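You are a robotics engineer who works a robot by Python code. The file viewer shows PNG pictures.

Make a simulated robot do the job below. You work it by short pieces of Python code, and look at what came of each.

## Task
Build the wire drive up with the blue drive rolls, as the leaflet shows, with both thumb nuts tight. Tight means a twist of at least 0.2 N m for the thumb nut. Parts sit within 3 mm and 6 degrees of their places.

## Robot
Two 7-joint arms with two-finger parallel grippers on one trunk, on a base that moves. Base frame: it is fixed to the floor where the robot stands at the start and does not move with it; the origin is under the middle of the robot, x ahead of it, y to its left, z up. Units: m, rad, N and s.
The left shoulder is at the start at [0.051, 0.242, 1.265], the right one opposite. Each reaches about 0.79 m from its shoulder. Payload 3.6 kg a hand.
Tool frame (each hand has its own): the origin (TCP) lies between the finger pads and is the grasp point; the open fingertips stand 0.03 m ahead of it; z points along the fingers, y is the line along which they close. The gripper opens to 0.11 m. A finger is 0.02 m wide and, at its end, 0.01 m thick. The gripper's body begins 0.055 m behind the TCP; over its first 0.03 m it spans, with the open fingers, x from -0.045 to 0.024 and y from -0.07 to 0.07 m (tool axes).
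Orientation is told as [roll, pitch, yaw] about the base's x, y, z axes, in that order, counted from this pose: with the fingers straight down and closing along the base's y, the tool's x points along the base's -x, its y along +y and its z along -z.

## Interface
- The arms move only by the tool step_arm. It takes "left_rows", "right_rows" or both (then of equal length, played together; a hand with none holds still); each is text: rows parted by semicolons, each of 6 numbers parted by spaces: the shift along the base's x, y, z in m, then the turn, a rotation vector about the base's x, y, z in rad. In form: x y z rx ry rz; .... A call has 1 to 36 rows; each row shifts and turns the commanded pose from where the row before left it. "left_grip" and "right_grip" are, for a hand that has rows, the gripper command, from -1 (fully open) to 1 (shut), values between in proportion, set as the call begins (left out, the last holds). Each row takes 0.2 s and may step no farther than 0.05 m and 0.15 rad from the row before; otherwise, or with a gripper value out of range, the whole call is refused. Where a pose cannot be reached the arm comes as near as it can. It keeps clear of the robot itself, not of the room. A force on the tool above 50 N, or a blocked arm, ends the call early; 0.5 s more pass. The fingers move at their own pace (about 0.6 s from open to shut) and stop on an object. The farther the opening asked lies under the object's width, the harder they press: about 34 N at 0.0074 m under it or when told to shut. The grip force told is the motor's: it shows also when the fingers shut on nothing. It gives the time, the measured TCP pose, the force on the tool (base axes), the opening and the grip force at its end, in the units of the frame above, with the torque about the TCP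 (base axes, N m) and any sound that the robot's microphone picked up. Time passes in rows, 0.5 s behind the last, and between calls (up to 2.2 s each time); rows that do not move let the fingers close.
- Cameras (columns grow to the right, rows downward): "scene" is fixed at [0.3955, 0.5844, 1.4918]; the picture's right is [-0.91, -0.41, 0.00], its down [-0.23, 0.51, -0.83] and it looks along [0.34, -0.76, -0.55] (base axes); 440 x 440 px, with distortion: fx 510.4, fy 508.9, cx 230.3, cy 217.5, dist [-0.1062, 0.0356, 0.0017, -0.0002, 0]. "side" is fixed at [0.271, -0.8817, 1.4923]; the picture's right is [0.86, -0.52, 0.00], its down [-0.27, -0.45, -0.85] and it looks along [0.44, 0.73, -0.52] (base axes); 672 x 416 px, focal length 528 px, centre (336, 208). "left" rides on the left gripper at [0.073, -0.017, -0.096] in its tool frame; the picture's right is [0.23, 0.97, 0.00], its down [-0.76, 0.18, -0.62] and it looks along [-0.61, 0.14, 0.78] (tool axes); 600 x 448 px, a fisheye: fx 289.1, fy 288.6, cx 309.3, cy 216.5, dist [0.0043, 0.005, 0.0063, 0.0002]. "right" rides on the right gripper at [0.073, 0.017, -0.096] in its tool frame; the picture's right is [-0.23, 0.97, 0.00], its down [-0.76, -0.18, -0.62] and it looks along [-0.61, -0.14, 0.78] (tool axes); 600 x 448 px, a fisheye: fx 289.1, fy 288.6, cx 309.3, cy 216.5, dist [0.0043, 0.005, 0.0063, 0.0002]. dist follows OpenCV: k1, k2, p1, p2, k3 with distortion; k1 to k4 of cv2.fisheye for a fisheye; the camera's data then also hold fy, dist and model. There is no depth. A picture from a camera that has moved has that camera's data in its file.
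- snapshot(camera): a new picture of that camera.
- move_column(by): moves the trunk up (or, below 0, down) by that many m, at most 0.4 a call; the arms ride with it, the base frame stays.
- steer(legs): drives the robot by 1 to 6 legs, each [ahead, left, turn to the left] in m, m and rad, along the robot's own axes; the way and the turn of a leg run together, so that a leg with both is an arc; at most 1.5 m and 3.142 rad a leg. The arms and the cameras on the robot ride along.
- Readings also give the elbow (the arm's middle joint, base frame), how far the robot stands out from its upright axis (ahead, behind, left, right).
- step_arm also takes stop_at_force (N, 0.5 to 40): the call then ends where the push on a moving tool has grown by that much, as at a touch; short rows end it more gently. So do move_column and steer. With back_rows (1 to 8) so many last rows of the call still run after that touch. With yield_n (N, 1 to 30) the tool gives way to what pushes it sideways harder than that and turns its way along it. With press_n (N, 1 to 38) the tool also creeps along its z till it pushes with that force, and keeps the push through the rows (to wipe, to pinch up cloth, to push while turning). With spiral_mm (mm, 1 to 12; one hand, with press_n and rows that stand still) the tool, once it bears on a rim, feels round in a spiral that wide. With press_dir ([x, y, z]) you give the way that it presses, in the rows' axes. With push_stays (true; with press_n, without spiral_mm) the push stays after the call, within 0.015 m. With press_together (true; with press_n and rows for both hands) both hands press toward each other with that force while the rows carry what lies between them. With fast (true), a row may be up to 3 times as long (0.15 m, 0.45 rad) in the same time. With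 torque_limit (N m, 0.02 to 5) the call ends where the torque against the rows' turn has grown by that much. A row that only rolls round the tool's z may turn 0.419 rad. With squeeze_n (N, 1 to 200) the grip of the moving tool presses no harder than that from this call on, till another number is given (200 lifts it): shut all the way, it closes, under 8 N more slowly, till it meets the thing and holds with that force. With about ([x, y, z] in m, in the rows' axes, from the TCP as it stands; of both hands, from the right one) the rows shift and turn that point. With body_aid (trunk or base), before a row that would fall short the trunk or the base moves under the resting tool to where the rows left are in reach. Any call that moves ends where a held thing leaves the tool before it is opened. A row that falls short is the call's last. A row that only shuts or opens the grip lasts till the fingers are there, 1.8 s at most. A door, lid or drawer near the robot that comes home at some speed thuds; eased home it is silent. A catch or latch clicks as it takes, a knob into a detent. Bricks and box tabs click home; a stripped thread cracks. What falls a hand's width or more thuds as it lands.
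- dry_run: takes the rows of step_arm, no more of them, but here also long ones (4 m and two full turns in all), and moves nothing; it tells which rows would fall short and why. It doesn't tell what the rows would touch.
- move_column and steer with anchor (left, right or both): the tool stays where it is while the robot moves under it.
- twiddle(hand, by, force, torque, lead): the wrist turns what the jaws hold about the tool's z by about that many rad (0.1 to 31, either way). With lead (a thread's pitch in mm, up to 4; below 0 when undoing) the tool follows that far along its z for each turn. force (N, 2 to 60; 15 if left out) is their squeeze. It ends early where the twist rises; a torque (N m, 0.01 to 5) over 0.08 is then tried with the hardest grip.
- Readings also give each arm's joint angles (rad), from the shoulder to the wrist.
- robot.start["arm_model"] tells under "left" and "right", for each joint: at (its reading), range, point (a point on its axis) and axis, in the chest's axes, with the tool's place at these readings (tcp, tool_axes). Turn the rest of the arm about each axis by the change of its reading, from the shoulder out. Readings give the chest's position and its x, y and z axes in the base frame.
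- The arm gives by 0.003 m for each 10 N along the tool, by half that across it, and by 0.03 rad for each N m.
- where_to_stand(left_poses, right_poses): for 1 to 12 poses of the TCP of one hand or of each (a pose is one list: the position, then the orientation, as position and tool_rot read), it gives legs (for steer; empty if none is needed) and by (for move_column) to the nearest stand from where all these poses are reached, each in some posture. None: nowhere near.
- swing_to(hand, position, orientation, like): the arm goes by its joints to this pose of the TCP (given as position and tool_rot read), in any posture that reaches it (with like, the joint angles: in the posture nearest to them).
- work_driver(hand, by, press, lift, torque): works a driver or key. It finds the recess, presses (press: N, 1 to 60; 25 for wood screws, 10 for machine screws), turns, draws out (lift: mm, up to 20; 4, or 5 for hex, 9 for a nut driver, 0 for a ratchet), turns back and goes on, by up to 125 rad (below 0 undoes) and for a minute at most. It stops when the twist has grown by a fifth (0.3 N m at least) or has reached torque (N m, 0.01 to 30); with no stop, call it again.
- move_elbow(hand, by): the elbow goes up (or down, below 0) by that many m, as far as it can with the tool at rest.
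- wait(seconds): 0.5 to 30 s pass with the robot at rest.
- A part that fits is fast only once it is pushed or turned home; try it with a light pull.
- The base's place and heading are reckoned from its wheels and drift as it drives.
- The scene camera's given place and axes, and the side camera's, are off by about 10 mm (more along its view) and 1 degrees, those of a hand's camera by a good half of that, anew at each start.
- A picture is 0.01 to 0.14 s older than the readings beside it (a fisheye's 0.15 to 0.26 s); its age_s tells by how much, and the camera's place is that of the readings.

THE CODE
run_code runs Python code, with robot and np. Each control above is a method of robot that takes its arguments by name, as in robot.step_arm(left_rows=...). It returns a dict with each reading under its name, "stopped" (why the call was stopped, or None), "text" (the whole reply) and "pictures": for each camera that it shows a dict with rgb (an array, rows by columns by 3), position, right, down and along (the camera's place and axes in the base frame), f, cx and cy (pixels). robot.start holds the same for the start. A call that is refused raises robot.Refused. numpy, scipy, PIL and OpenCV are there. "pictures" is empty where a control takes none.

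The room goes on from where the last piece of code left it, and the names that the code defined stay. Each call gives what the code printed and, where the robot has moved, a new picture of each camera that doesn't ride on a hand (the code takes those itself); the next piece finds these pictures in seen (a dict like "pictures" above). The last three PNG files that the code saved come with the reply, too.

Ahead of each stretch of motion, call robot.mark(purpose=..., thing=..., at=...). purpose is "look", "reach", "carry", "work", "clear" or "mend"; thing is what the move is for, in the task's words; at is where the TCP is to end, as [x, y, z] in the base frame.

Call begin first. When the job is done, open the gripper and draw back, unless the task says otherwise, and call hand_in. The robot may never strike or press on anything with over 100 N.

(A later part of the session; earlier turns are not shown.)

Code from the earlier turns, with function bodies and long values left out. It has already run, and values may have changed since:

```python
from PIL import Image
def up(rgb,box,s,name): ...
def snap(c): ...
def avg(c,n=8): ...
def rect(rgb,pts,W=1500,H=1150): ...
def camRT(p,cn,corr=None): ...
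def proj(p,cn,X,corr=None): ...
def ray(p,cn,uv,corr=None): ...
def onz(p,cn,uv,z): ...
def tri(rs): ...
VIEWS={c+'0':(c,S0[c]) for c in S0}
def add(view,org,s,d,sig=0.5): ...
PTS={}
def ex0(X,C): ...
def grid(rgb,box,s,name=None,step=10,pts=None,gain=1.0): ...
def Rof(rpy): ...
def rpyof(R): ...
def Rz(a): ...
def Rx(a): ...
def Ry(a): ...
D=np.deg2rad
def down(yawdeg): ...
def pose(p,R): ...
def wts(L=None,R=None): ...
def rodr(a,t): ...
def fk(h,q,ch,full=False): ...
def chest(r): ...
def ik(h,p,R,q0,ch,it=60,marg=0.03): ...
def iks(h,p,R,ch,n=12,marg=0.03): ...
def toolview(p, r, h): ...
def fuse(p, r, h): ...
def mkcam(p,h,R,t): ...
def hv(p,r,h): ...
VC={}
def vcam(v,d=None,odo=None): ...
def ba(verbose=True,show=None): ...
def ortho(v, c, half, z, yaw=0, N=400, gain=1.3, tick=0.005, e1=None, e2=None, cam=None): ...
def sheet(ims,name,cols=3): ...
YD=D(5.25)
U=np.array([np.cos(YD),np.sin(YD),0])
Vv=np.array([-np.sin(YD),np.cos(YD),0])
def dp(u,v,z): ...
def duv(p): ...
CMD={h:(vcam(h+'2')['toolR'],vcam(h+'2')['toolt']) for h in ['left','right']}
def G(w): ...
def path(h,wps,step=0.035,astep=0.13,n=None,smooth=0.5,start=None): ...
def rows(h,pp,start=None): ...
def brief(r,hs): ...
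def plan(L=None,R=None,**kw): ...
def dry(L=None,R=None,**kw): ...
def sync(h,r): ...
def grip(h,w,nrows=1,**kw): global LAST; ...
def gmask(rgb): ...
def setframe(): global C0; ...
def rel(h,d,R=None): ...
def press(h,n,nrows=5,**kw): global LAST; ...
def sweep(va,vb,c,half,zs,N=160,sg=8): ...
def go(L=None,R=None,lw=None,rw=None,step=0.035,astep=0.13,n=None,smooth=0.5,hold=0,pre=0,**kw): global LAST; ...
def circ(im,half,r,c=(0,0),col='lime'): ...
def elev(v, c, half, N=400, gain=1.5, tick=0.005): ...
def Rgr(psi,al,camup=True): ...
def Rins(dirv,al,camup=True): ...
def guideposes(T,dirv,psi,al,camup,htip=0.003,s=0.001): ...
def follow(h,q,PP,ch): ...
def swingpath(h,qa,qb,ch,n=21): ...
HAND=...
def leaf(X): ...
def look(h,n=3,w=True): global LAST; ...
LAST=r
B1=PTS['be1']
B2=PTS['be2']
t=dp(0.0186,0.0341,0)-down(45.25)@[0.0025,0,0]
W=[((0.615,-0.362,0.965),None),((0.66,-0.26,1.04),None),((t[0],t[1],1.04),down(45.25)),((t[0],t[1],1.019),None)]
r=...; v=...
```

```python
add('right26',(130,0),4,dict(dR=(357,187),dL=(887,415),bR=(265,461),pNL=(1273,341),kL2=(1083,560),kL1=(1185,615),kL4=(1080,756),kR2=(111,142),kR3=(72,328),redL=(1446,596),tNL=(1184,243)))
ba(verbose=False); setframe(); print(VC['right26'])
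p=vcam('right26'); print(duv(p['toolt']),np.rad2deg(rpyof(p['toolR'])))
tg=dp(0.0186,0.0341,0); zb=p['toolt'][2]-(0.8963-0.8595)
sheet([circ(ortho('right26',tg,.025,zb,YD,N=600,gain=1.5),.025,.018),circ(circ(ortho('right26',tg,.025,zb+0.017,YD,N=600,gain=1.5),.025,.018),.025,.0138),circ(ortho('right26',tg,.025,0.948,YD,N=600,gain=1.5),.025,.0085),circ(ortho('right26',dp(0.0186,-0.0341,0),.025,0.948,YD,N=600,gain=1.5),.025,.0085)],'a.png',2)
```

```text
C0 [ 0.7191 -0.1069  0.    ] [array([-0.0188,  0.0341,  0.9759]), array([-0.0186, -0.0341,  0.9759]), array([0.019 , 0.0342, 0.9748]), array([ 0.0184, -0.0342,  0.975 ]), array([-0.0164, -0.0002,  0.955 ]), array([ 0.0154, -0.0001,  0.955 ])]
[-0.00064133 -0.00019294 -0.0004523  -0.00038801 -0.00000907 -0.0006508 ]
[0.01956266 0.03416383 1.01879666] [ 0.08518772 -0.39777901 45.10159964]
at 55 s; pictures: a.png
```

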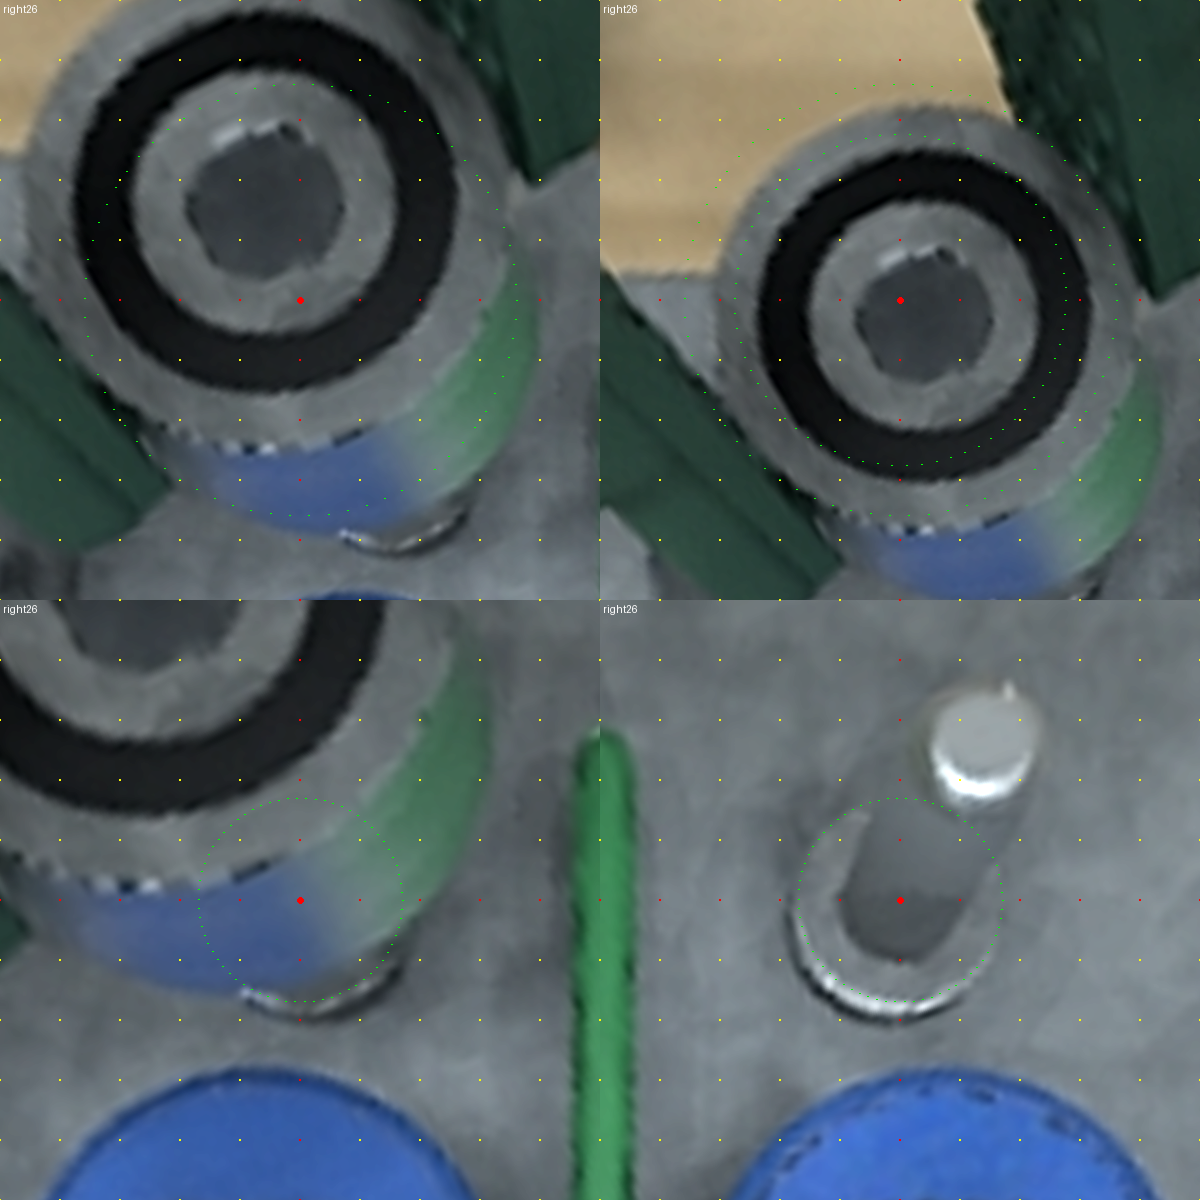

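```python
t=CMD['right'][1]+0.0013*U+0.0019*Vv
r=go(R=[((t[0],t[1],1.015),None),((t[0],t[1],0.980),None)],step=0.006,smooth=0,stop_at_force=8)
v=look('right',w=False)
grid(VIEWS[v][1]['rgb'],(180,70,450,280),4,'a.png',gain=1.6)
```

```text
right pos [ 0.737  -0.069   0.9859] rot [ 0.1 -0.4 45. ] err mm [-0.3 -1.6  5.9] mrad [ 6. -4. -4.] F [-0.5, -0.3, -1.1] T [0.01, 0.0, -0.01] w 0.0353 ff 31.5 
   q [1.689, 0.147, -1.833, 1.367, 2.105, -1.566, 1.061] elbow [0.6575, -0.3382, 1.2462]
t 57.1 stopped stopped in row 8 (right hand): the force on the tool changed by as much as was asked; the commanded pose now lies on the row's line, as far along as the tool got {'stopped in row 8 (right hand)': "the force on the tool changed by as much as was asked; the commanded pose now lies on the row's line, as far along as the tool got"}
right27 fused [ 0.7368 -0.069   0.9852] minus cmd [0. 0. 0.]
at 57 s; pictures: scene, side, a.png
```

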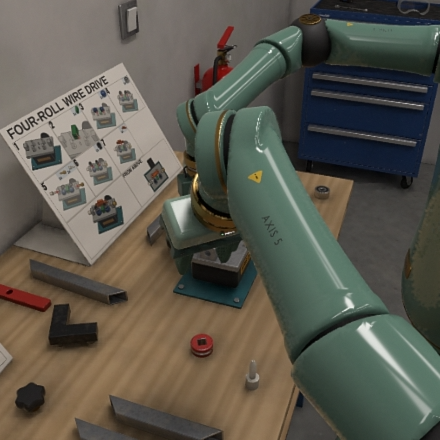

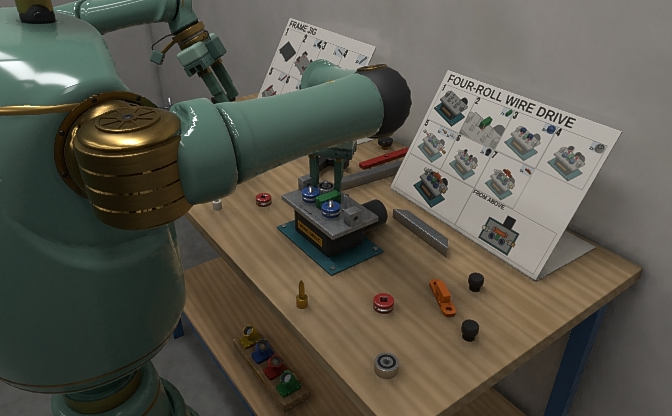

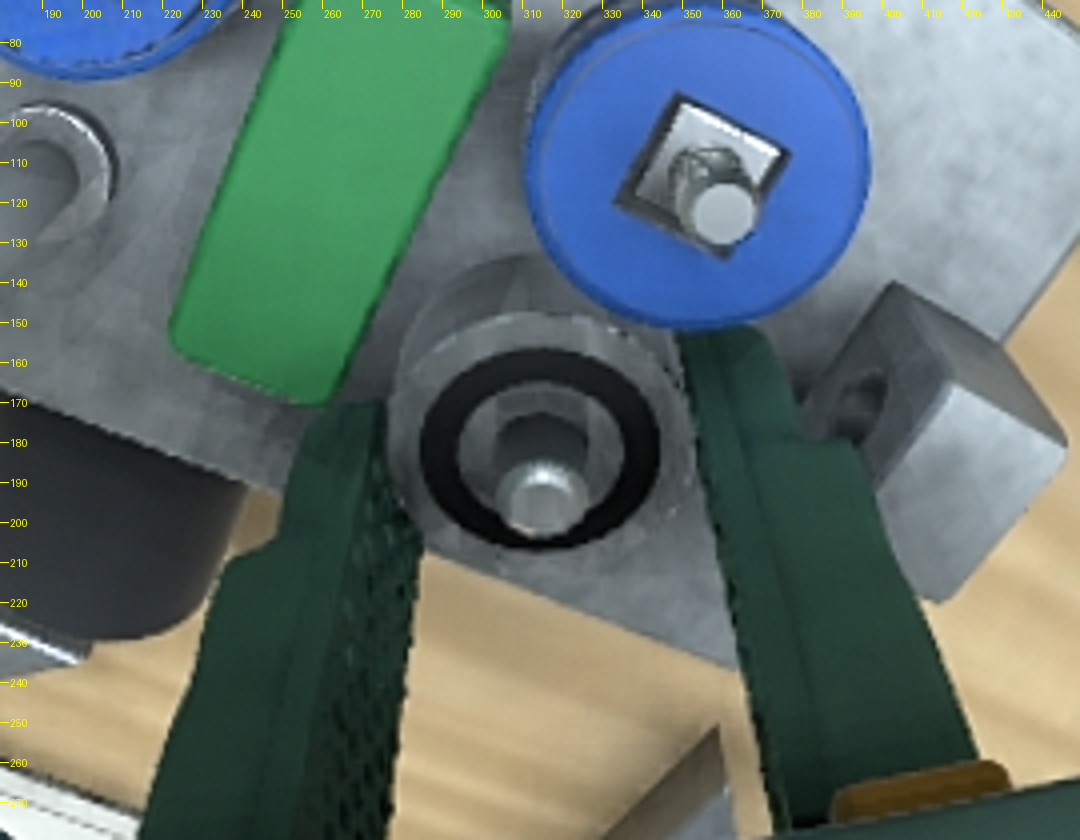

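```python
robot.mark(purpose='clear',thing='pressure roll (bearing) 1',at=[0.737,-0.069,1.02])
r=grip('right',0.040)
r=go(R=[rel('right',[0,0,0.032])],step=0.02,n=2)
B2=PTS['be2']+[0.0007,0.001,0]; t=B2-down(-34.75)@[0.0025,0,0]
W=[(CMD['right'][1]+[-0.005,-0.02,0.02],down(42)),((0.66,-0.32,1.03),down(-10)),((t[0],t[1],0.97),down(-34.75)),((t[0],t[1],0.918),None)]
dry(R=W,step=0.04)
robot.mark(purpose='reach',thing='pressure roll (bearing) 2',at=[float(t[0]),float(t[1]),0.896])
r=go(R=W,rw=0.052,smooth=0.5,step=0.04)
v=look('right')
sheet([circ(ortho(v,B2,.03,.8764,0,N=600,gain=1.3),.03,.018),Image.fromarray(VIEWS[v][1]['rgb'])],'a.png',2)
```

```text
right pos [ 0.7366 -0.069   0.9854] rot [ 0.1 -0.4 45. ] err mm [-0.2 -0.   0.2] mrad [-0. -1. -1.] F [0.1, 0.4, 0.6] T [-0.02, 0.0, -0.01] w 0.0403 ff 0.0 
   q [1.689, 0.147, -1.833, 1.368, 2.105, -1.566, 1.063] elbow [0.6562, -0.3418, 1.2458]
t 57.8 stopped None {'left_mean force': [0.01, 0.08, -0.01], 'right_mean force': [-0.37, -0.07, 0.26]}
right pos [ 0.7362 -0.0698  1.0176] rot [ 0.1 -0.4 45. ] err mm [-0.6 -0.8  0.4] mrad [-0. -1. -1.] F [-0.3, 0.5, 0.7] T [0.0, -0.01, -0.03] w 0.0403 ff 0.1 
   q [1.752, 0.161, -1.813, 1.395, 2.173, -1.616, 1.084] elbow [0.6564, -0.3438, 1.2656]
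t 58.5 stopped None {}
14 rows: every row is in reach
right pos [ 0.6256 -0.4456  0.9165] rot [  0.1   0.2 -34.4] err mm [ 0.2  0.  -1.5] mrad [3. 3. 5.] F [-0.1, -1.0, -0.7] T [0.0, 0.01, 0.01] w 0.0523 ff 0.1 
   q [1.789, 1.382, -2.224, 2.222, 1.627, -1.344, 2.059] elbow [0.4801, -0.6606, 1.2373]
t 61.8 stopped None {}
right28 fused [ 0.626  -0.4454  0.9173] minus cmd [ 0.6  0.2 -0.7]
at 62 s; pictures: scene, side, a.png
```

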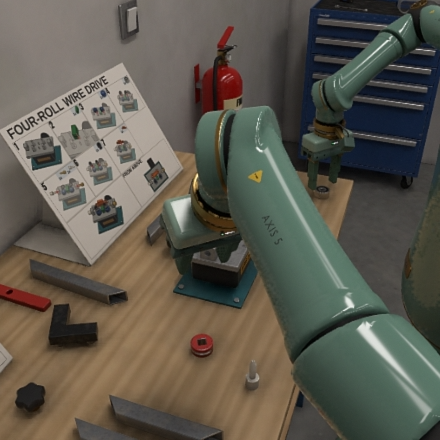

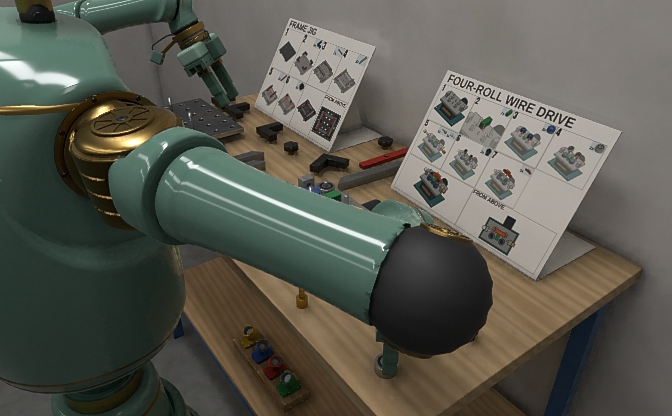

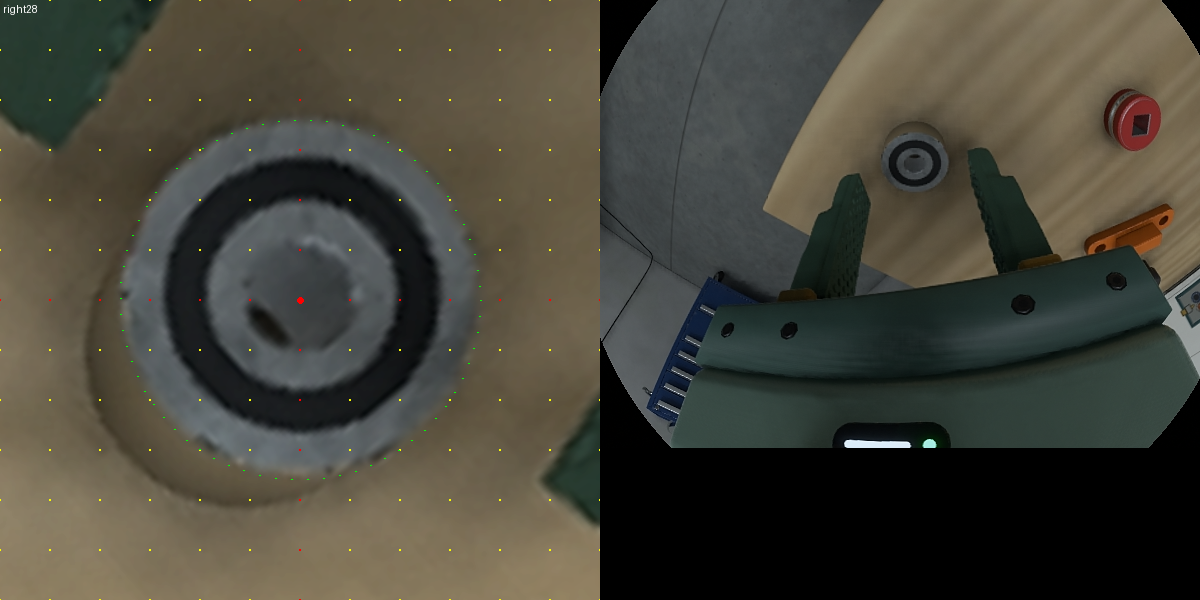

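```python
t=CMD['right'][1]+[-0.0002,-0.0002,0]
r=go(R=[((t[0],t[1],0.8965),None)],step=0.015)
r=grip('right',0.026); zg=r['right_position'][2]
t=dp(0.0186,-0.0341,0)-down(-34.75)@[0.0025,0,0]
W=[((0.632,-0.432,0.965),None),((0.69,-0.28,1.04),None),((t[0],t[1],1.04),down(-34.75)),((t[0],t[1],1.019),None)]
dry(R=W)
if 0.032<r['right_grip_width']<0.038:
    robot.mark(purpose='carry',thing='pressure roll (bearing) 2',at=[float(t[0]),float(t[1]),0.985])
    r=go(R=W,smooth=0.4,step=0.04)
    v=look('right')
    grid(VIEWS[v][1]['rgb'],(130,0,500,290),4,'a.png',gain=1.3)
```

```text
right pos [ 0.624  -0.4456  0.8962] rot [ -0.1   0.2 -34.5] err mm [-1.2  0.2 -0.3] mrad [0. 4. 5.] F [0.8, -0.9, -0.2] T [0.0, -0.03, 0.01] w 0.0523 ff 0.0 
   q [1.648, 1.353, -2.154, 2.178, 1.553, -1.283, 2.053] elbow [0.4863, -0.6545, 1.229]
t 63.0 stopped None {}
right pos [ 0.6251 -0.4447  0.8966] rot [ -0.1   0.2 -34.5] err mm [-0.1  1.1  0.1] mrad [0. 4. 5.] F [0.1, 0.0, 0.1] T [0.0, -0.02, 0.03] w 0.0351 ff 30.5 
   q [1.648, 1.356, -2.155, 2.178, 1.553, -1.283, 2.053] elbow [0.4855, -0.6563, 1.2271]
t 63.6 stopped None {'left_mean force': [0.09, 0.11, 0.09], 'right_mean force': [0.28, -0.14, 0.15]}
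13 rows: every row is in reach
right pos [ 0.7417 -0.1396  1.0202] rot [  0.    0.2 -34.5] err mm [-1.1  1.   1.2] mrad [2. 2. 5.] F [-0.3, 0.5, -1.9] T [0.0, -0.03, 0.01] w 0.0351 ff 30.5 
   q [1.805, 0.361, -1.878, 1.581, 2.164, -1.564, 2.421] elbow [0.6539, -0.4051, 1.2795]
t 66.4 stopped None {}
right29 fused [ 0.7419 -0.1401  1.0194] minus cmd [-0.9  0.4  0.4]
at 67 s; pictures: scene, side, a.png
```

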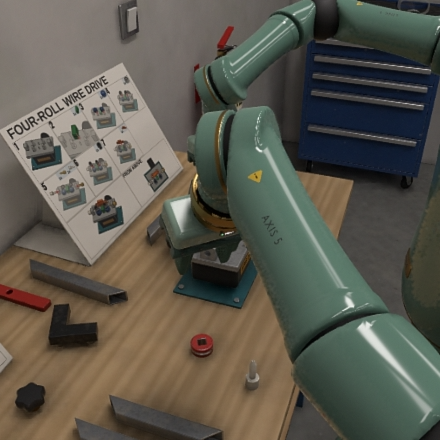

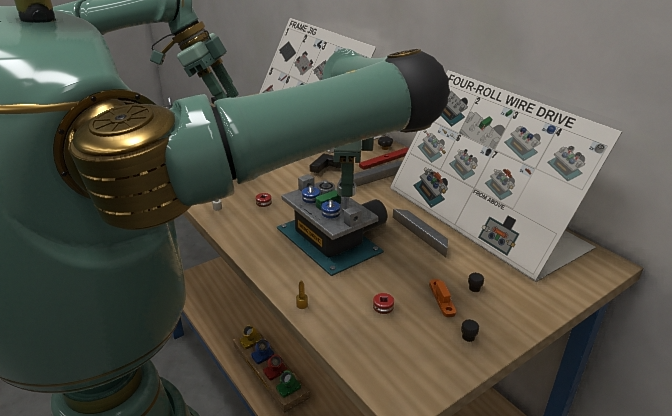

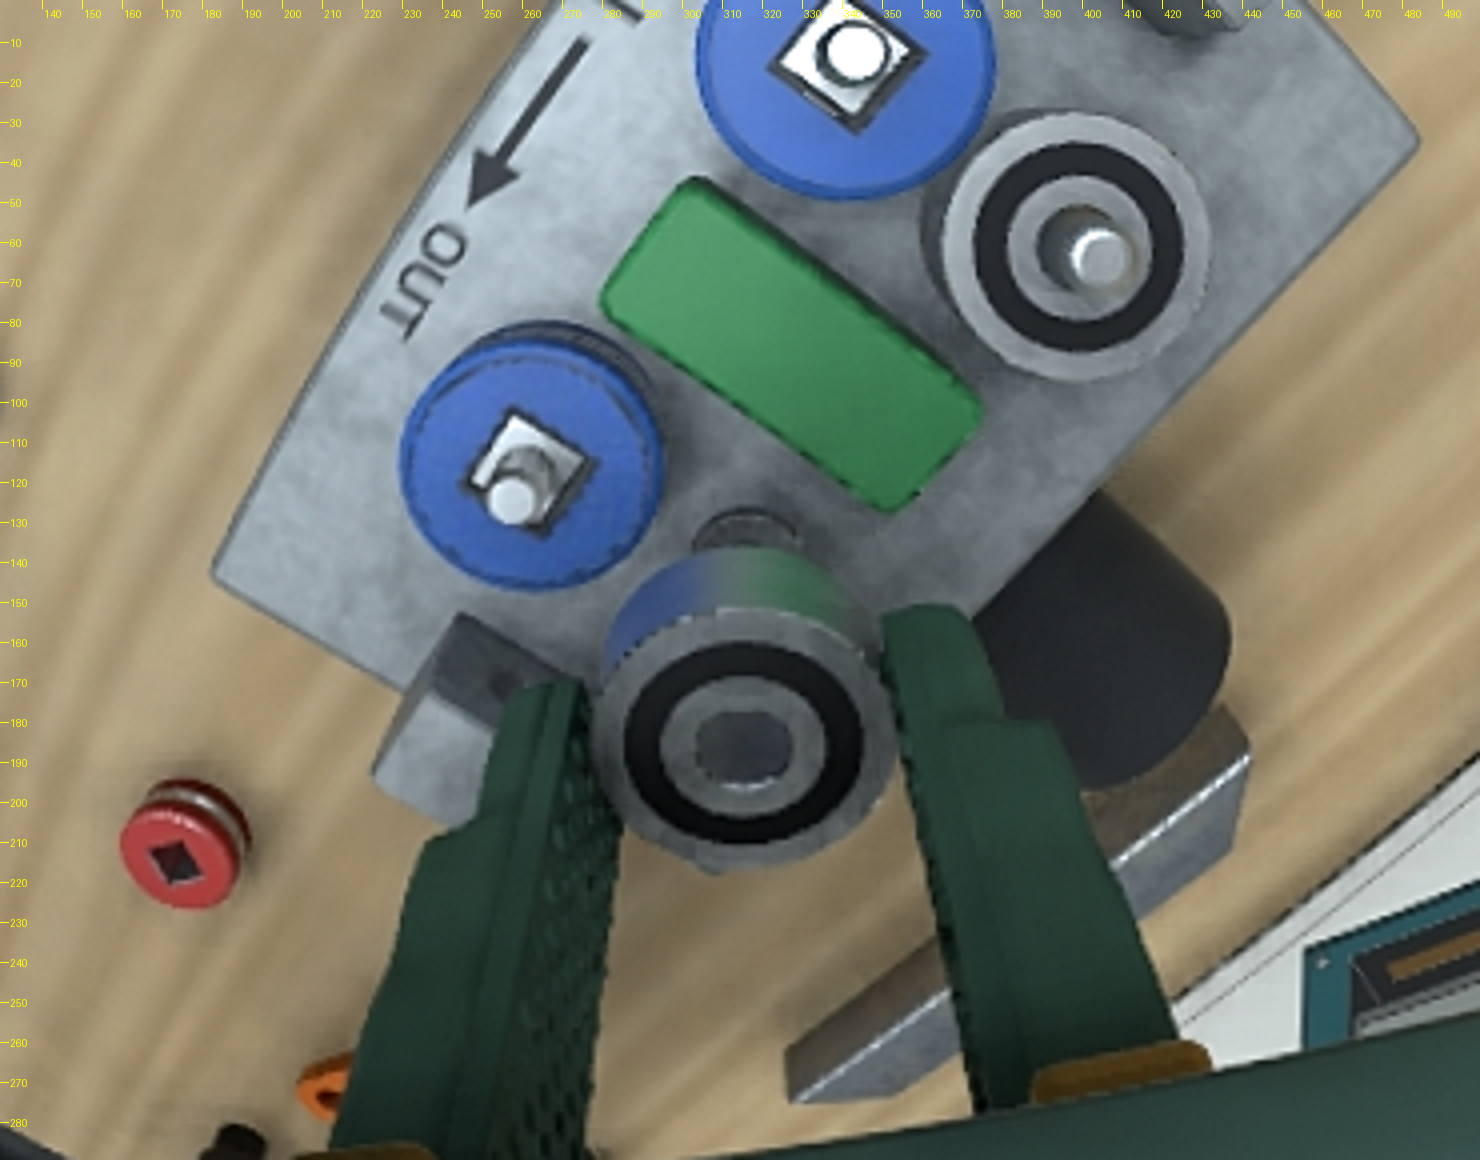

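```python
add('right29',(130,0),4,dict(dR=(512,502),dL=(856,52),bL=(1103,258),pFL=(1423,141),pNR=(210,575),kR2=(426,690),kR1=(370,775),redR=(176,863),pFR=(716,878)))
ba(verbose=False); setframe(); print(VC['right29'])
p=vcam('right29'); print(duv(p['toolt']),np.rad2deg(rpyof(p['toolR'])))
tg=dp(0.0186,-0.0341,0); zb=p['toolt'][2]-(0.8964-0.8595)
sheet([circ(ortho('right29',tg,.025,zb,YD,N=600,gain=1.5),.025,.018),circ(circ(ortho('right29',tg,.025,zb+0.017,YD,N=600,gain=1.5),.025,.018),.025,.0138),circ(ortho('right29',tg,.025,0.948,YD,N=600,gain=1.5),.025,.0085),circ(ortho('right29',dp(0.0186,0.0341,0),.025,0.9655,YD,N=600,gain=1.2),.025,.0138)],'a.png',2)
```

```text
C0 [ 0.7192 -0.1068  0.    ] [array([-0.0187,  0.0341,  0.9759]), array([-0.0186, -0.0342,  0.9758]), array([0.019 , 0.0343, 0.9748]), array([ 0.0183, -0.0342,  0.975 ]), array([-0.0164, -0.0002,  0.9549]), array([ 0.0154, -0.0001,  0.955 ])]
[-0.00035174 -0.00020619 -0.00003795 -0.00033634  0.00037345  0.0009338 ]
[ 0.01921108 -0.03542649  1.0194049 ] [ -0.05438004   0.1819377  -34.25671971]
at 67 s; pictures: a.png
```

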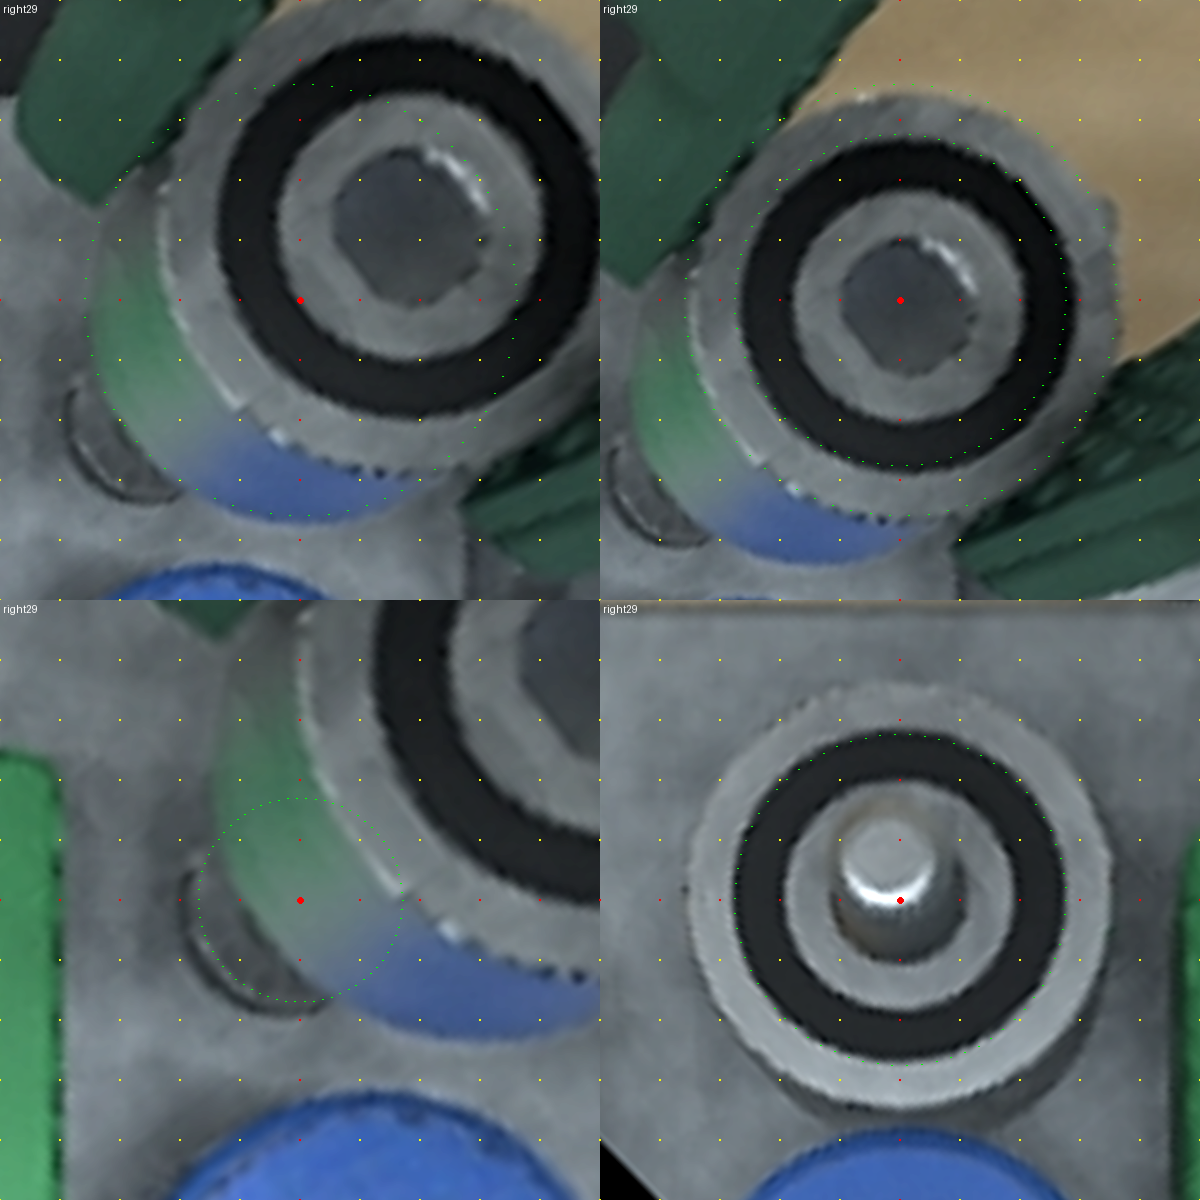

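```python
t=CMD['right'][1]+0.0006*U+0.0006*Vv
r=go(R=[((t[0],t[1],1.015),None),((t[0],t[1],0.980),None)],step=0.006,smooth=0,stop_at_force=8)
v=look('right',w=False)
grid(VIEWS[v][1]['rgb'],(180,70,450,280),4,'a.png',gain=1.6)
```

```text
right pos [ 0.743  -0.1386  0.9856] rot [ -0.1   0.2 -34.4] err mm [-0.4  1.3  5.6] mrad [1. 4. 7.] F [-1.7, 0.0, -1.0] T [-0.01, 0.03, 0.01] w 0.0351 ff 30.9 
   q [1.735, 0.349, -1.894, 1.552, 2.087, -1.511, 2.398] elbow [0.6565, -0.4023, 1.2594]
t 69.2 stopped stopped in row 8 (right hand): the force on the tool changed by as much as was asked; the commanded pose now lies on the row's line, as far along as the tool got {'stopped in row 8 (right hand)': "the force on the tool changed by as much as was asked; the commanded pose now lies on the row's line, as far along as the tool got"}
right30 fused [ 0.7435 -0.1392  0.9848] minus cmd [0. 0. 0.]
at 69 s; pictures: scene, side, a.png
```

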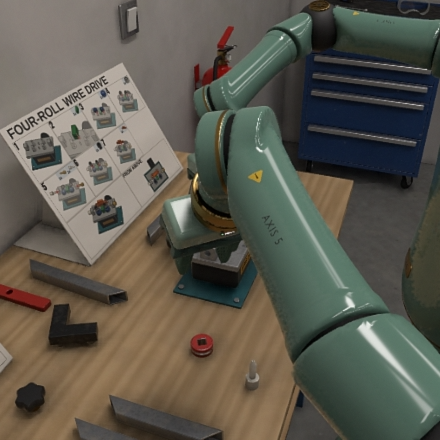

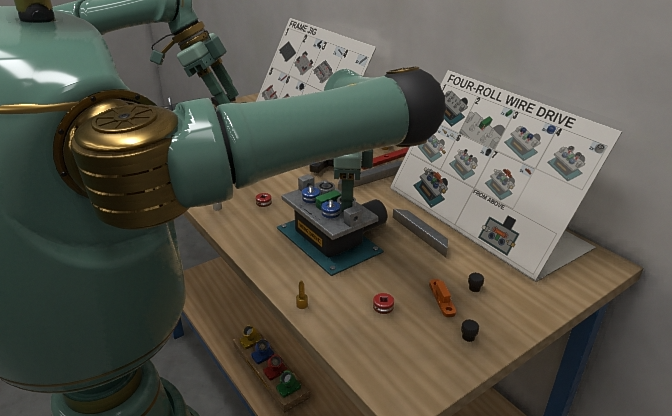

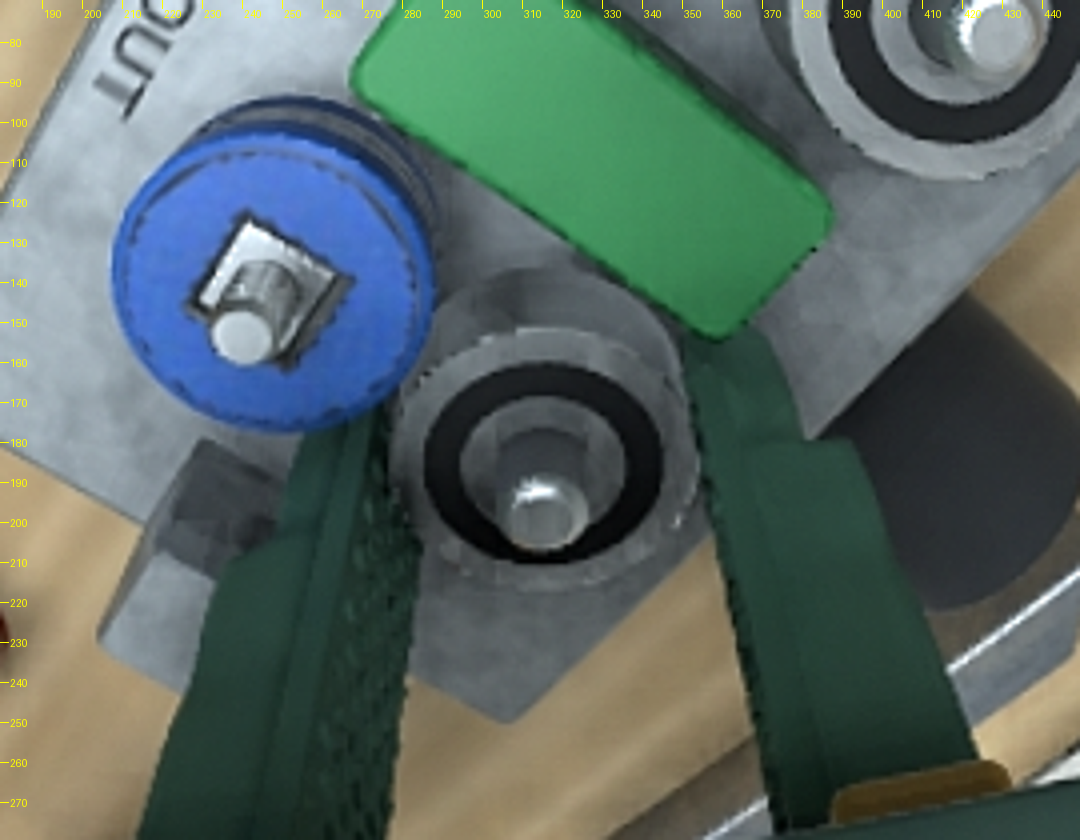

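```python
WT=PTS['wtip']; BT=PTS['btip']; print(WT,BT)
ch=chest(LAST)
def edge(X): # distance beyond the bench's front edge
    a=np.array([0.5665,-0.5445,0]); return -((X-a)@np.array([np.cos(D(5.5)),np.sin(D(5.5)),0]))
for h,T,dv,psis in [('right',BT,Vv,[35,45,55,65]),('left',WT,-Vv,[-50,-40,-30])]:
  for camup in [False,True]:
    for psi in psis:
        Rg,tg,Ri,ti=guideposes(T,dv,psi,20,camup)
        W=[(CMD[h][1]+[0,0,0.05],None)] if h=='right' else []
        W+=[(tg-0.04*Rg[:,2]+[0,0,0.08],Rg),(tg-0.04*Rg[:,2],None),(tg,None),(tg+[0,0,0.05],None),(ti(-0.03)+[0,0,0.02],Ri),(ti(0.025),None)]
        PP=path(h,W,step=0.06,astep=0.25,smooth=0)
        qs,em=follow(h,LAST[h+'_joint angles'],PP,ch)
        d=robot.dry_run(**{h+'_rows':rows(h,PP)})
        X=tg+HAND@Rg.T; low=X[:,2]<0.875; 
        print(h,camup,psi,len(PP),'err %.3f'%em,'travel',np.abs(np.diff(qs,axis=0)).sum(0).round(1),'low beyond edge %.3f'%edge(X[4:][low[4:]]).min(),d['text'][:150])
```

```text
[0.56624209 0.12649732 0.9142888 ] [ 0.58037279 -0.25415131  0.914379  ]
right False 35 20 err 0.064 travel [2.6 2.1 1.2 2.1 6.2 1.9 3.2] low beyond edge 0.049 right hand would fall short: row 5, 6, 7, 8, 9, 10, 11, 12, 13, 14 (row 5: joint 4 at its end (1 is at the shoulder); short by 0.014 m and 0.087 rad; 
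right False 45 20 err 0.062 travel [4.2 2.1 2.1 2.1 6.9 3.3 2.8] low beyond edge 0.032 right hand would fall short: row 5, 6, 7, 8, 9, 10, 11, 12, 13, 14 (row 5: joint 4 at its end (1 is at the shoulder); short by 0.009 m and 0.052 rad; 
right False 55 21 err 0.053 travel [4.9 2.5 3.2 2.2 7.7 3.5 3.6] low beyond edge 0.012 right hand would fall short: row 6, 7, 8, 9, 10, 11, 12, 13, 14 (row 6: joint 4 at its end (1 is at the shoulder); short by 0.027 m and 0.175 rad; ano
right False 65 21 err 0.037 travel [4.6 2.3 3.4 2.2 5.1 4.2 3.6] low beyond edge -0.009 right hand would fall short: row 6, 7, 8, 9, 10, 11, 12, 13, 14 (row 6: joint 4 at its end (1 is at the shoulder); short by 0.016 m and 0.122 rad; ano
right True 35 22 err 0.053 travel [4.3 1.6 3.1 2.2 2.2 6.  3. ] low beyond edge 0.000 right hand would fall short: row 5, 6, 7, 8, 9, 10, 11, 14, 15, 16, 17, 18, 19, 20, 21, 22 (row 5: joint 7 at its end (1 is at the shoulder); short by
right True 45 21 err 0.053 travel [3.8 2.3 3.  2.1 2.1 3.8 2.9] low beyond edge -0.019 right hand would fall short: row 5, 6, 7, 8, 9, 10, 11, 14, 15, 16, 17, 18, 19, 20, 21 (row 5: joint 7 at its end (1 is at the shoulder); short by 0.0
right True 55 21 err 0.053 travel [4.1 2.5 3.6 2.2 3.5 5.  1.3] low beyond edge -0.040 right hand would fall short: row 8, 9, 15, 16, 17, 18, 19, 20, 21 (row 8: joint 4, 7 at its end (1 is at the shoulder); short by 0.017 m and 0.122 rad
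right True 65 20 err 0.320 travel [2.4 2.6 1.  1.6 3.2 3.5 3.2] low beyond edge -0.060 right hand would fall short: row 14, 15, 16, 17, 18, 19, 20 (row 14: joint 7 at its end (1 is at the shoulder); short by 0.011 m and 0.105 rad; anothe
left False -50 15 err 0.082 travel [5.2 2.4 4.7 1.5 3.3 3.6 4.6] low beyond edge -0.023 left hand would fall short: row 15 (row 15: the arm would meet the other arm; short by 0.021 m and 0.0 rad; the last pose is in reach with the trunk m
left False -40 15 err 0.294 travel [2.8 2.6 1.7 1.3 3.  4.2 3.8] low beyond edge -0.002 left hand would fall short: row 15 (row 15: the arm would meet the other arm; short by 0.022 m and 0.0 rad; the last pose is in reach with the trunk m
left False -30 15 err 0.007 travel [2.3 2.3 1.6 1.7 7.2 3.2 5.3] low beyond edge 0.017 left hand would fall short: row 15 (row 15: the arm would meet the other arm; short by 0.015 m and 0.0 rad; the last pose is in reach with the trunk m
left True -50 24 err 0.020 travel [6.  2.4 6.1 1.4 3.  4.2 2.5] low beyond edge -0.074 left hand would fall short: row 19, 20, 21, 22, 23, 24 (row 19: joint 7 at its end (1 is at the shoulder); short by 0.025 m and 0.209 rad; the last po
left True -40 25 err 0.042 travel [2.4 2.1 2.1 1.8 8.2 3.4 4.8] low beyond edge -0.054 left hand would fall short: row 4, 5, 6, 7, 8, 9, 10, 11, 12, 13, 14, 15, 16, 17, 25 (row 4: joint 4 at its end (1 is at the shoulder); short by 0.003
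left True -30 25 err 0.055 travel [2.5 2.1 1.5 1.8 7.1 2.7 4. ] low beyond edge -0.034 left hand would fall short: row 4, 5, 6, 7, 8, 9, 10, 11, 12, 13, 14, 15, 16, 17, 18, 25 (row 4: joint 4 at its end (1 is at the shoulder); short by 0
at 69 s; pictures: scene, side
```

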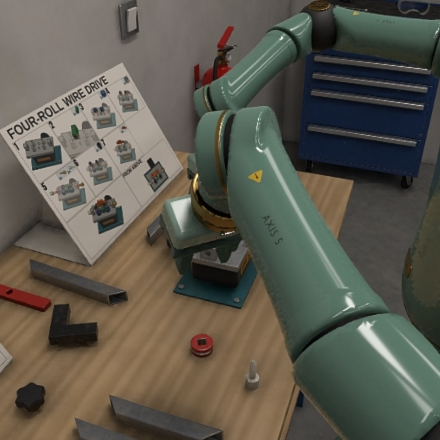

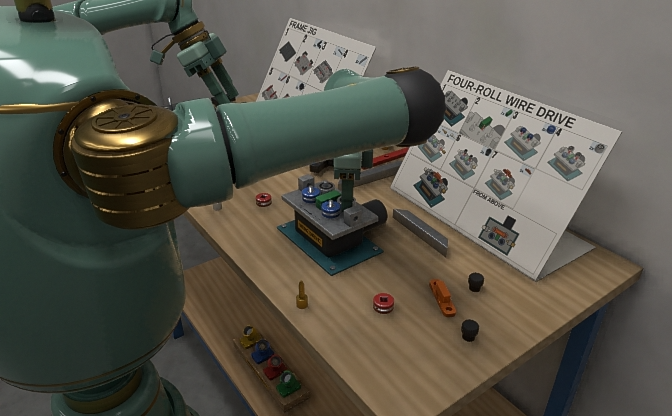

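```python
def chest_at(dz):
    # rough trunk model from the three heights seen so far
    zs=[1.1486,1.2457,1.266]; fx=np.polyfit(zs,[0.0685,0.0380,0.0338],1); fp=np.polyfit(zs,[0.184,0.102,0.086],1)
    z=ch[0][2]+dz; f=np.polyval(fx,z); return (np.array([0.2458+f*np.cos(.176),-0.1521+f*np.sin(.176)+0.002,z]),Rz(.176)@Ry(np.polyval(fp,z)))
for dz in [0,0.08]:
  c2=chest_at(dz)
  for psi,al,cu in [(45,20,False),(55,25,False),(70,35,False),(85,35,False),(85,28,True)]:
    Rg,tg,Ri,ti=guideposes(BT,Vv,psi,al,cu)
    s=iks('right',tg,Rg,c2,25,marg=0.05)
    s=[q for q in s if q[2]<0.3 and q[1]<1.9]
    print(dz,psi,al,cu,len(s))
    for q in sorted(s,key=lambda q:q[0])[::max(1,len(s)//4)]: print('    ',q.round(2),fk('right',q,c2,True)[2][3].round(2))
Rg,tg,Ri,ti=guideposes(WT,-Vv,-30,20,False)
W=[(tg-0.04*Rg[:,2]+[0,0,0.08],Rg),(tg-0.04*Rg[:,2],None),(tg,None),(tg+[0,0,0.05],None),(ti(-0.03)+[0,0,0.02],Ri),(ti(0.025),None)]
PP=path('left',W,step=0.06,astep=0.25,smooth=0); qs,em=follow('left',LAST['left_joint angles'],PP,ch)
for q in qs: print(q.round(2),fk('left',q,ch,True)[2][3].round(2))
```

```text
0 45 20 False 8
     [-0.62  0.64 -0.27  2.24 -2.72  0.15  2.9 ] [ 0.23 -0.58  1.04]
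     [ 0.24  1.16 -1.41  2.24  1.69  0.8  -1.48] [ 0.42 -0.64  1.1 ]
     [ 1.06  1.03 -2.37  2.24  1.6   1.27 -1.44] [ 0.52 -0.61  1.13]
     [ 1.13  0.98 -2.46  2.24  1.59  1.34 -1.44] [ 0.54 -0.6   1.13]
0 55 25 False 11
     [-0.55  0.73 -0.22  2.25  1.08 -0.37 -0.56] [ 0.26 -0.6   1.04]
     [-0.53  0.8  -0.28  2.25  0.94 -0.3  -0.42] [ 0.28 -0.61  1.05]
     [-0.33  1.05 -0.6   2.25 -0.43 -0.21  1.06] [ 0.34 -0.64  1.08]
     [ 0.46  1.24 -1.54  2.25 -0.99 -0.57  1.98] [ 0.44 -0.65  1.13]
     [ 1.24  1.09 -2.45  2.25 -0.93 -0.95  2.32] [ 0.53 -0.62  1.16]
     [ 1.25  1.09 -2.46  2.25  1.71  0.95 -1.32] [ 0.53 -0.62  1.16]
0 70 35 False 10
     [-0.24  1.04 -0.47  2.26 -2.23  0.51  2.51] [ 0.36 -0.64  1.08]
     [ 0.15  1.23 -0.96  2.26  0.71 -0.28  0.1 ] [ 0.42 -0.66  1.12]
     [ 0.29  1.26 -1.13  2.26 -2.75  0.24 -2.95] [ 0.43 -0.66  1.13]
     [ 0.47  1.28 -1.33  2.26  0.25 -0.22  0.59] [ 0.44 -0.66  1.14]
     [ 0.91  1.28 -1.82  2.26 -0.38 -0.24  1.3 ] [ 0.47 -0.65  1.16]
0 85 35 False 12
     [-0.28  0.53 -0.01  2.15  1.74 -1.43 -0.72] [ 0.3  -0.54  0.99]
     [ 0.37  1.24 -1.09  2.15  1.8  -0.41 -0.96] [ 0.44 -0.65  1.13]
     [ 1.39  1.2  -2.27  2.15 -2.8  -0.09 -2.64] [ 0.52 -0.63  1.19]
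     [ 1.45  1.18 -2.34  2.15 -2.47 -0.1  -2.95] [ 0.52 -0.63  1.2 ]
0 85 28 True 14
     [-0.29  0.37  0.11  2.07 -2.19  1.57 -1.76] [ 0.28 -0.51  0.97]
     [-0.25  0.16  0.24  2.07 -2.44  1.88 -1.95] [ 0.28 -0.45  0.95]
     [ 1.06  1.25 -1.93  2.07  0.01  0.26 -2.56] [ 0.49 -0.64  1.17]
     [ 1.26  1.21 -2.18  2.07 -2.63 -0.28  0.38] [ 0.51 -0.64  1.18]
     [ 1.52  1.11 -2.51  2.07 -2.12 -0.4  -0.01] [ 0.54 -0.62  1.2 ]
0.08 45 20 False 9
     [-0.58  0.11  0.03  1.89  1.66 -0.66 -1.41] [ 0.17 -0.44  1.06]
     [-0.54  0.45 -0.26  1.89 -1.39  0.23  1.42] [ 0.22 -0.53  1.07]
     [-0.3   0.81 -0.74  1.89 -1.66 -0.3   2.23] [ 0.3 -0.6  1.1]
     [ 0.52  0.97 -1.83  1.89  1.52  0.97 -1.22] [ 0.45 -0.6   1.15]
     [ 0.89  0.84 -2.34  1.89 -0.87 -1.3   2.64] [ 0.51 -0.57  1.17]
0.08 55 25 False 13
     [-0.48 -0.09  0.26  1.91  1.55 -1.22 -1.18] [ 0.19 -0.38  1.04]
     [-0.29  0.84 -0.64  1.91 -0.92  0.02  1.33] [ 0.31 -0.61  1.11]
     [-0.27  0.86 -0.68  1.91 -2.51 -0.02  2.95] [ 0.32 -0.61  1.11]
     [ 0.51  1.04 -1.71  1.91 -1.27 -0.61  2.35] [ 0.44 -0.62  1.17]
     [ 0.95  0.93 -2.29  1.91  1.58  0.94 -1.11] [ 0.51 -0.59  1.19]
0.08 70 35 False 15
     [-0.38  0.34 -0.03  1.93  1.49 -1.16 -0.9 ] [ 0.25 -0.5   1.05]
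     [ 0.35  1.08 -1.31  1.93  0.6  -0.06  0.08] [ 0.43 -0.63  1.17]
     [ 0.36  1.08 -1.33  1.93 -2.7   0.06 -2.95] [ 0.43 -0.63  1.17]
     [ 0.45  1.09 -1.45  1.93 -0.44 -0.06  1.16] [ 0.44 -0.63  1.18]
     [ 0.5   1.09 -1.5   1.93 -0.75 -0.07  1.48] [ 0.44 -0.63  1.18]
0.08 85 35 False 10
     [-0.24  0.24  0.07  1.82 -2.42  1.62  1.22] [ 0.28 -0.47  1.03]
     [ 0.49  1.07 -1.37  1.82 -1.05  0.35  1.45] [ 0.45 -0.62  1.17]
     [ 0.78  1.07 -1.75  1.82  2.81 -0.24 -2.02] [ 0.48 -0.62  1.2 ]
     [ 1.01  1.03 -2.05  1.82 -2.74 -0.23 -2.68] [ 0.51 -0.61  1.22]
     [ 1.11  1.   -2.19  1.82 -2.41 -0.27 -2.95] [ 0.52 -0.6   1.23]
0.08 85 28 True 10
     [-0.14  0.75 -0.45  1.73 -1.57  0.91 -1.81] [ 0.34 -0.59  1.09]
     [-0.1   0.81 -0.53  1.73  2.1  -0.84  1.77] [ 0.35 -0.59  1.1 ]
     [-0.03  0.87 -0.66  1.73 -1.35  0.75 -1.83] [ 0.37 -0.6   1.11]
     [ 0.84  1.04 -1.89  1.73 -2.77 -0.42  0.53] [ 0.49 -0.61  1.2 ]
     [ 1.17  0.93 -2.36  1.73  0.73  0.57  2.95] [ 0.54 -0.58  1.22]
[ 1.38  1.22 -1.1   2.22  2.03 -1.56  0.56] [0.34 0.4  1.22]
[ 1.19  1.38 -1.07  2.36  1.78 -1.21  0.46] [0.29 0.41 1.22]
[ 0.94  1.6  -1.22  2.46  1.21 -0.53  0.38] [0.22 0.41 1.24]
[ 1.6   1.68 -2.32  2.46 -0.67 -0.24  1.78] [0.19 0.4  1.23]
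[ 1.48  1.48 -2.52  2.3  -1.34 -0.67  2.57] [0.24 0.41 1.22]
[ 1.35  1.24 -2.52  2.13 -1.24 -0.92  2.67] [0.31 0.4  1.19]
[ 1.42  1.25 -2.49  2.2  -1.13 -0.84  2.56] [0.31 0.4  1.2 ]
[ 1.64  1.28 -2.52  2.31 -0.78 -0.58  2.1 ] [0.31 0.41 1.22]
[ 1.82  1.16 -2.51  2.34 -0.03 -0.52  1.43] [0.35 0.4  1.25]
[ 1.98  0.95 -2.52  2.31  0.59 -0.58  1.02] [0.41 0.37 1.29]
[ 2.1   0.71 -2.51  2.21  1.11 -0.64  0.7 ] [0.46 0.33 1.33]
[ 2.17  0.46 -2.52  2.06  1.61 -0.71  0.36] [0.5  0.27 1.37]
[ 2.18  0.25 -2.49  1.87  2.03 -0.91  0.09] [0.52 0.21 1.38]
[ 2.14  0.08 -2.46  1.64  2.31 -1.19 -0.07] [0.54 0.16 1.37]
[ 2.07 -0.08 -2.44  1.46  2.43 -1.34 -0.09] [0.56 0.11 1.35]
[ 2.04 -0.14 -2.43  1.39  2.45 -1.35 -0.08] [0.56 0.09 1.34]
at 69 s; pictures: none, as the robot has not moved
```

```python
robot.mark(purpose='clear',thing='pressure roll (bearing) 2',at=[0.743,-0.139,1.05])
r=grip('right',0.040)
r=robot.move_column(by=0.065); LAST=r
v=look('right')
for h in ['left','right']: sync(h,LAST)
brief(LAST,['left','right']); print(LAST['chest position'])
ch=chest(LAST)
def showswing(h,qa,qb,n=11):
    for s in np.linspace(0,1,n):
        p_,R_,ps,_=fk(h,qa+(qb-qa)*s,ch,True); X=p_+HAND@R_.T
        print('  tcp',p_.round(3),'z',R_[:,2].round(2),'tips',X[:4].mean(0).round(3),'zmin %.3f xmin %.3f'%(X[:,2].min(),X[:,0].min()),'wrist',ps[5].round(2),'elbow',ps[3].round(2))
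qr=np.array(LAST['right_joint angles'])
Rg,tg,Ri,ti=guideposes(BT,Vv,50,22,False,htip=0.003,s=0.0)
pre=tg+[0,0,0.075]
s=iks('right',pre,Rg,ch,60,marg=0.08); s=sorted(s,key=lambda q:np.abs(q-qr).sum())
for q in s[:14]: print(q.round(2),np.abs(q-qr).sum().round(1),fk('right',q,ch,True)[2][3].round(2))
grid(VIEWS[v][1]['rgb'],(130,0,500,290),4,'a.png',gain=1.3)
```

```text
right pos [ 0.7434 -0.1404  0.9854] rot [ -0.1   0.2 -34.4] err mm [-0.1 -1.2  0.6] mrad [-0.  0. -0.] F [-0.3, -1.0, -0.2] T [0.02, -0.01, -0.01] w 0.0402 ff 0.0 
   q [1.733, 0.349, -1.894, 1.548, 2.087, -1.513, 2.395] elbow [0.6586, -0.4023, 1.2579]
t 69.8 stopped None {'left_mean force': [0.08, 0.45, -0.23], 'right_mean force': [-1.19, -0.39, -0.43]}
right31 fused [ 0.7429 -0.14    1.0492] minus cmd [-0.6 -0.8 64.4]
left pos [0.6204 0.1603 1.1851] rot [  0.1 -27.8 -40.5] err mm [ 0.6 -0.4  0.1] mrad [ 0. -0.  1.] F [-0.1, -0.1, 0.5] T [0.0, 0.0, 0.02] w 0.0428 ff 0.1 
   q [1.288, 1.175, -1.026, 2.169, 2.033, -1.611, 0.559] elbow [0.3338, 0.3941, 1.2771]
right pos [ 0.7429 -0.1391  1.0498] rot [ -0.2   0.2 -34.4] err mm [-0.   0.9  0.6] mrad [ 0.  0. -0.] F [0.9, -0.3, -0.6] T [0.02, 0.02, 0.01] w 0.0402 ff 0.0 
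   q [1.688, 0.33, -1.885, 1.482, 2.105, -1.525, 2.353] elbow [0.641, -0.3987, 1.3212]
t 71.6 stopped None {'left_mean force': [0.19, 0.23, -0.25], 'right_mean force': [-0.17, -0.16, 0.49]}
[0.2689, -0.1449, 1.314]
[ 1.16  1.08 -2.41  2.26 -0.88 -1.07  2.36] 6.0 [ 0.51 -0.62  1.22]
[ 1.15  1.08 -2.4   2.26 -0.88 -1.07  2.36] 6.0 [ 0.51 -0.62  1.22]
[ 1.14  1.09 -2.39  2.26 -0.88 -1.06  2.36] 6.0 [ 0.51 -0.62  1.22]
[ 0.59  1.21 -1.74  2.26  1.78  0.76 -1.42] 9.3 [ 0.44 -0.65  1.19]
[-0.24  1.1  -0.78  2.26 -0.88 -0.38  1.64] 9.4 [ 0.35 -0.65  1.15]
[-0.25  1.09 -0.76  2.26 -0.88 -0.37  1.63] 9.5 [ 0.35 -0.65  1.15]
[-0.28  1.08 -0.73  2.26 -0.86 -0.35  1.59] 9.5 [ 0.34 -0.65  1.15]
[-0.29  1.07 -0.71  2.26 -0.84 -0.35  1.57] 9.6 [ 0.34 -0.65  1.15]
[-0.35  1.04 -0.64  2.26 -0.76 -0.3   1.44] 9.8 [ 0.33 -0.64  1.14]
[-0.64  0.24  0.05  2.26  1.38 -0.79 -0.87] 9.8 [ 0.17 -0.48  1.06]
[-0.64  0.21  0.07  2.26  1.39 -0.82 -0.88] 9.8 [ 0.17 -0.48  1.06]
[-0.52 -0.31  0.38  2.26  1.53 -1.46 -0.96] 9.8 [ 0.18 -0.32  1.05]
[-0.52 -0.31  0.38  2.26  1.53 -1.46 -0.96] 9.8 [ 0.18 -0.32  1.05]
[-0.53 -0.3   0.37  2.26  1.53 -1.44 -0.96] 9.8 [ 0.18 -0.32  1.05]
at 72 s; pictures: scene, side, a.png
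```

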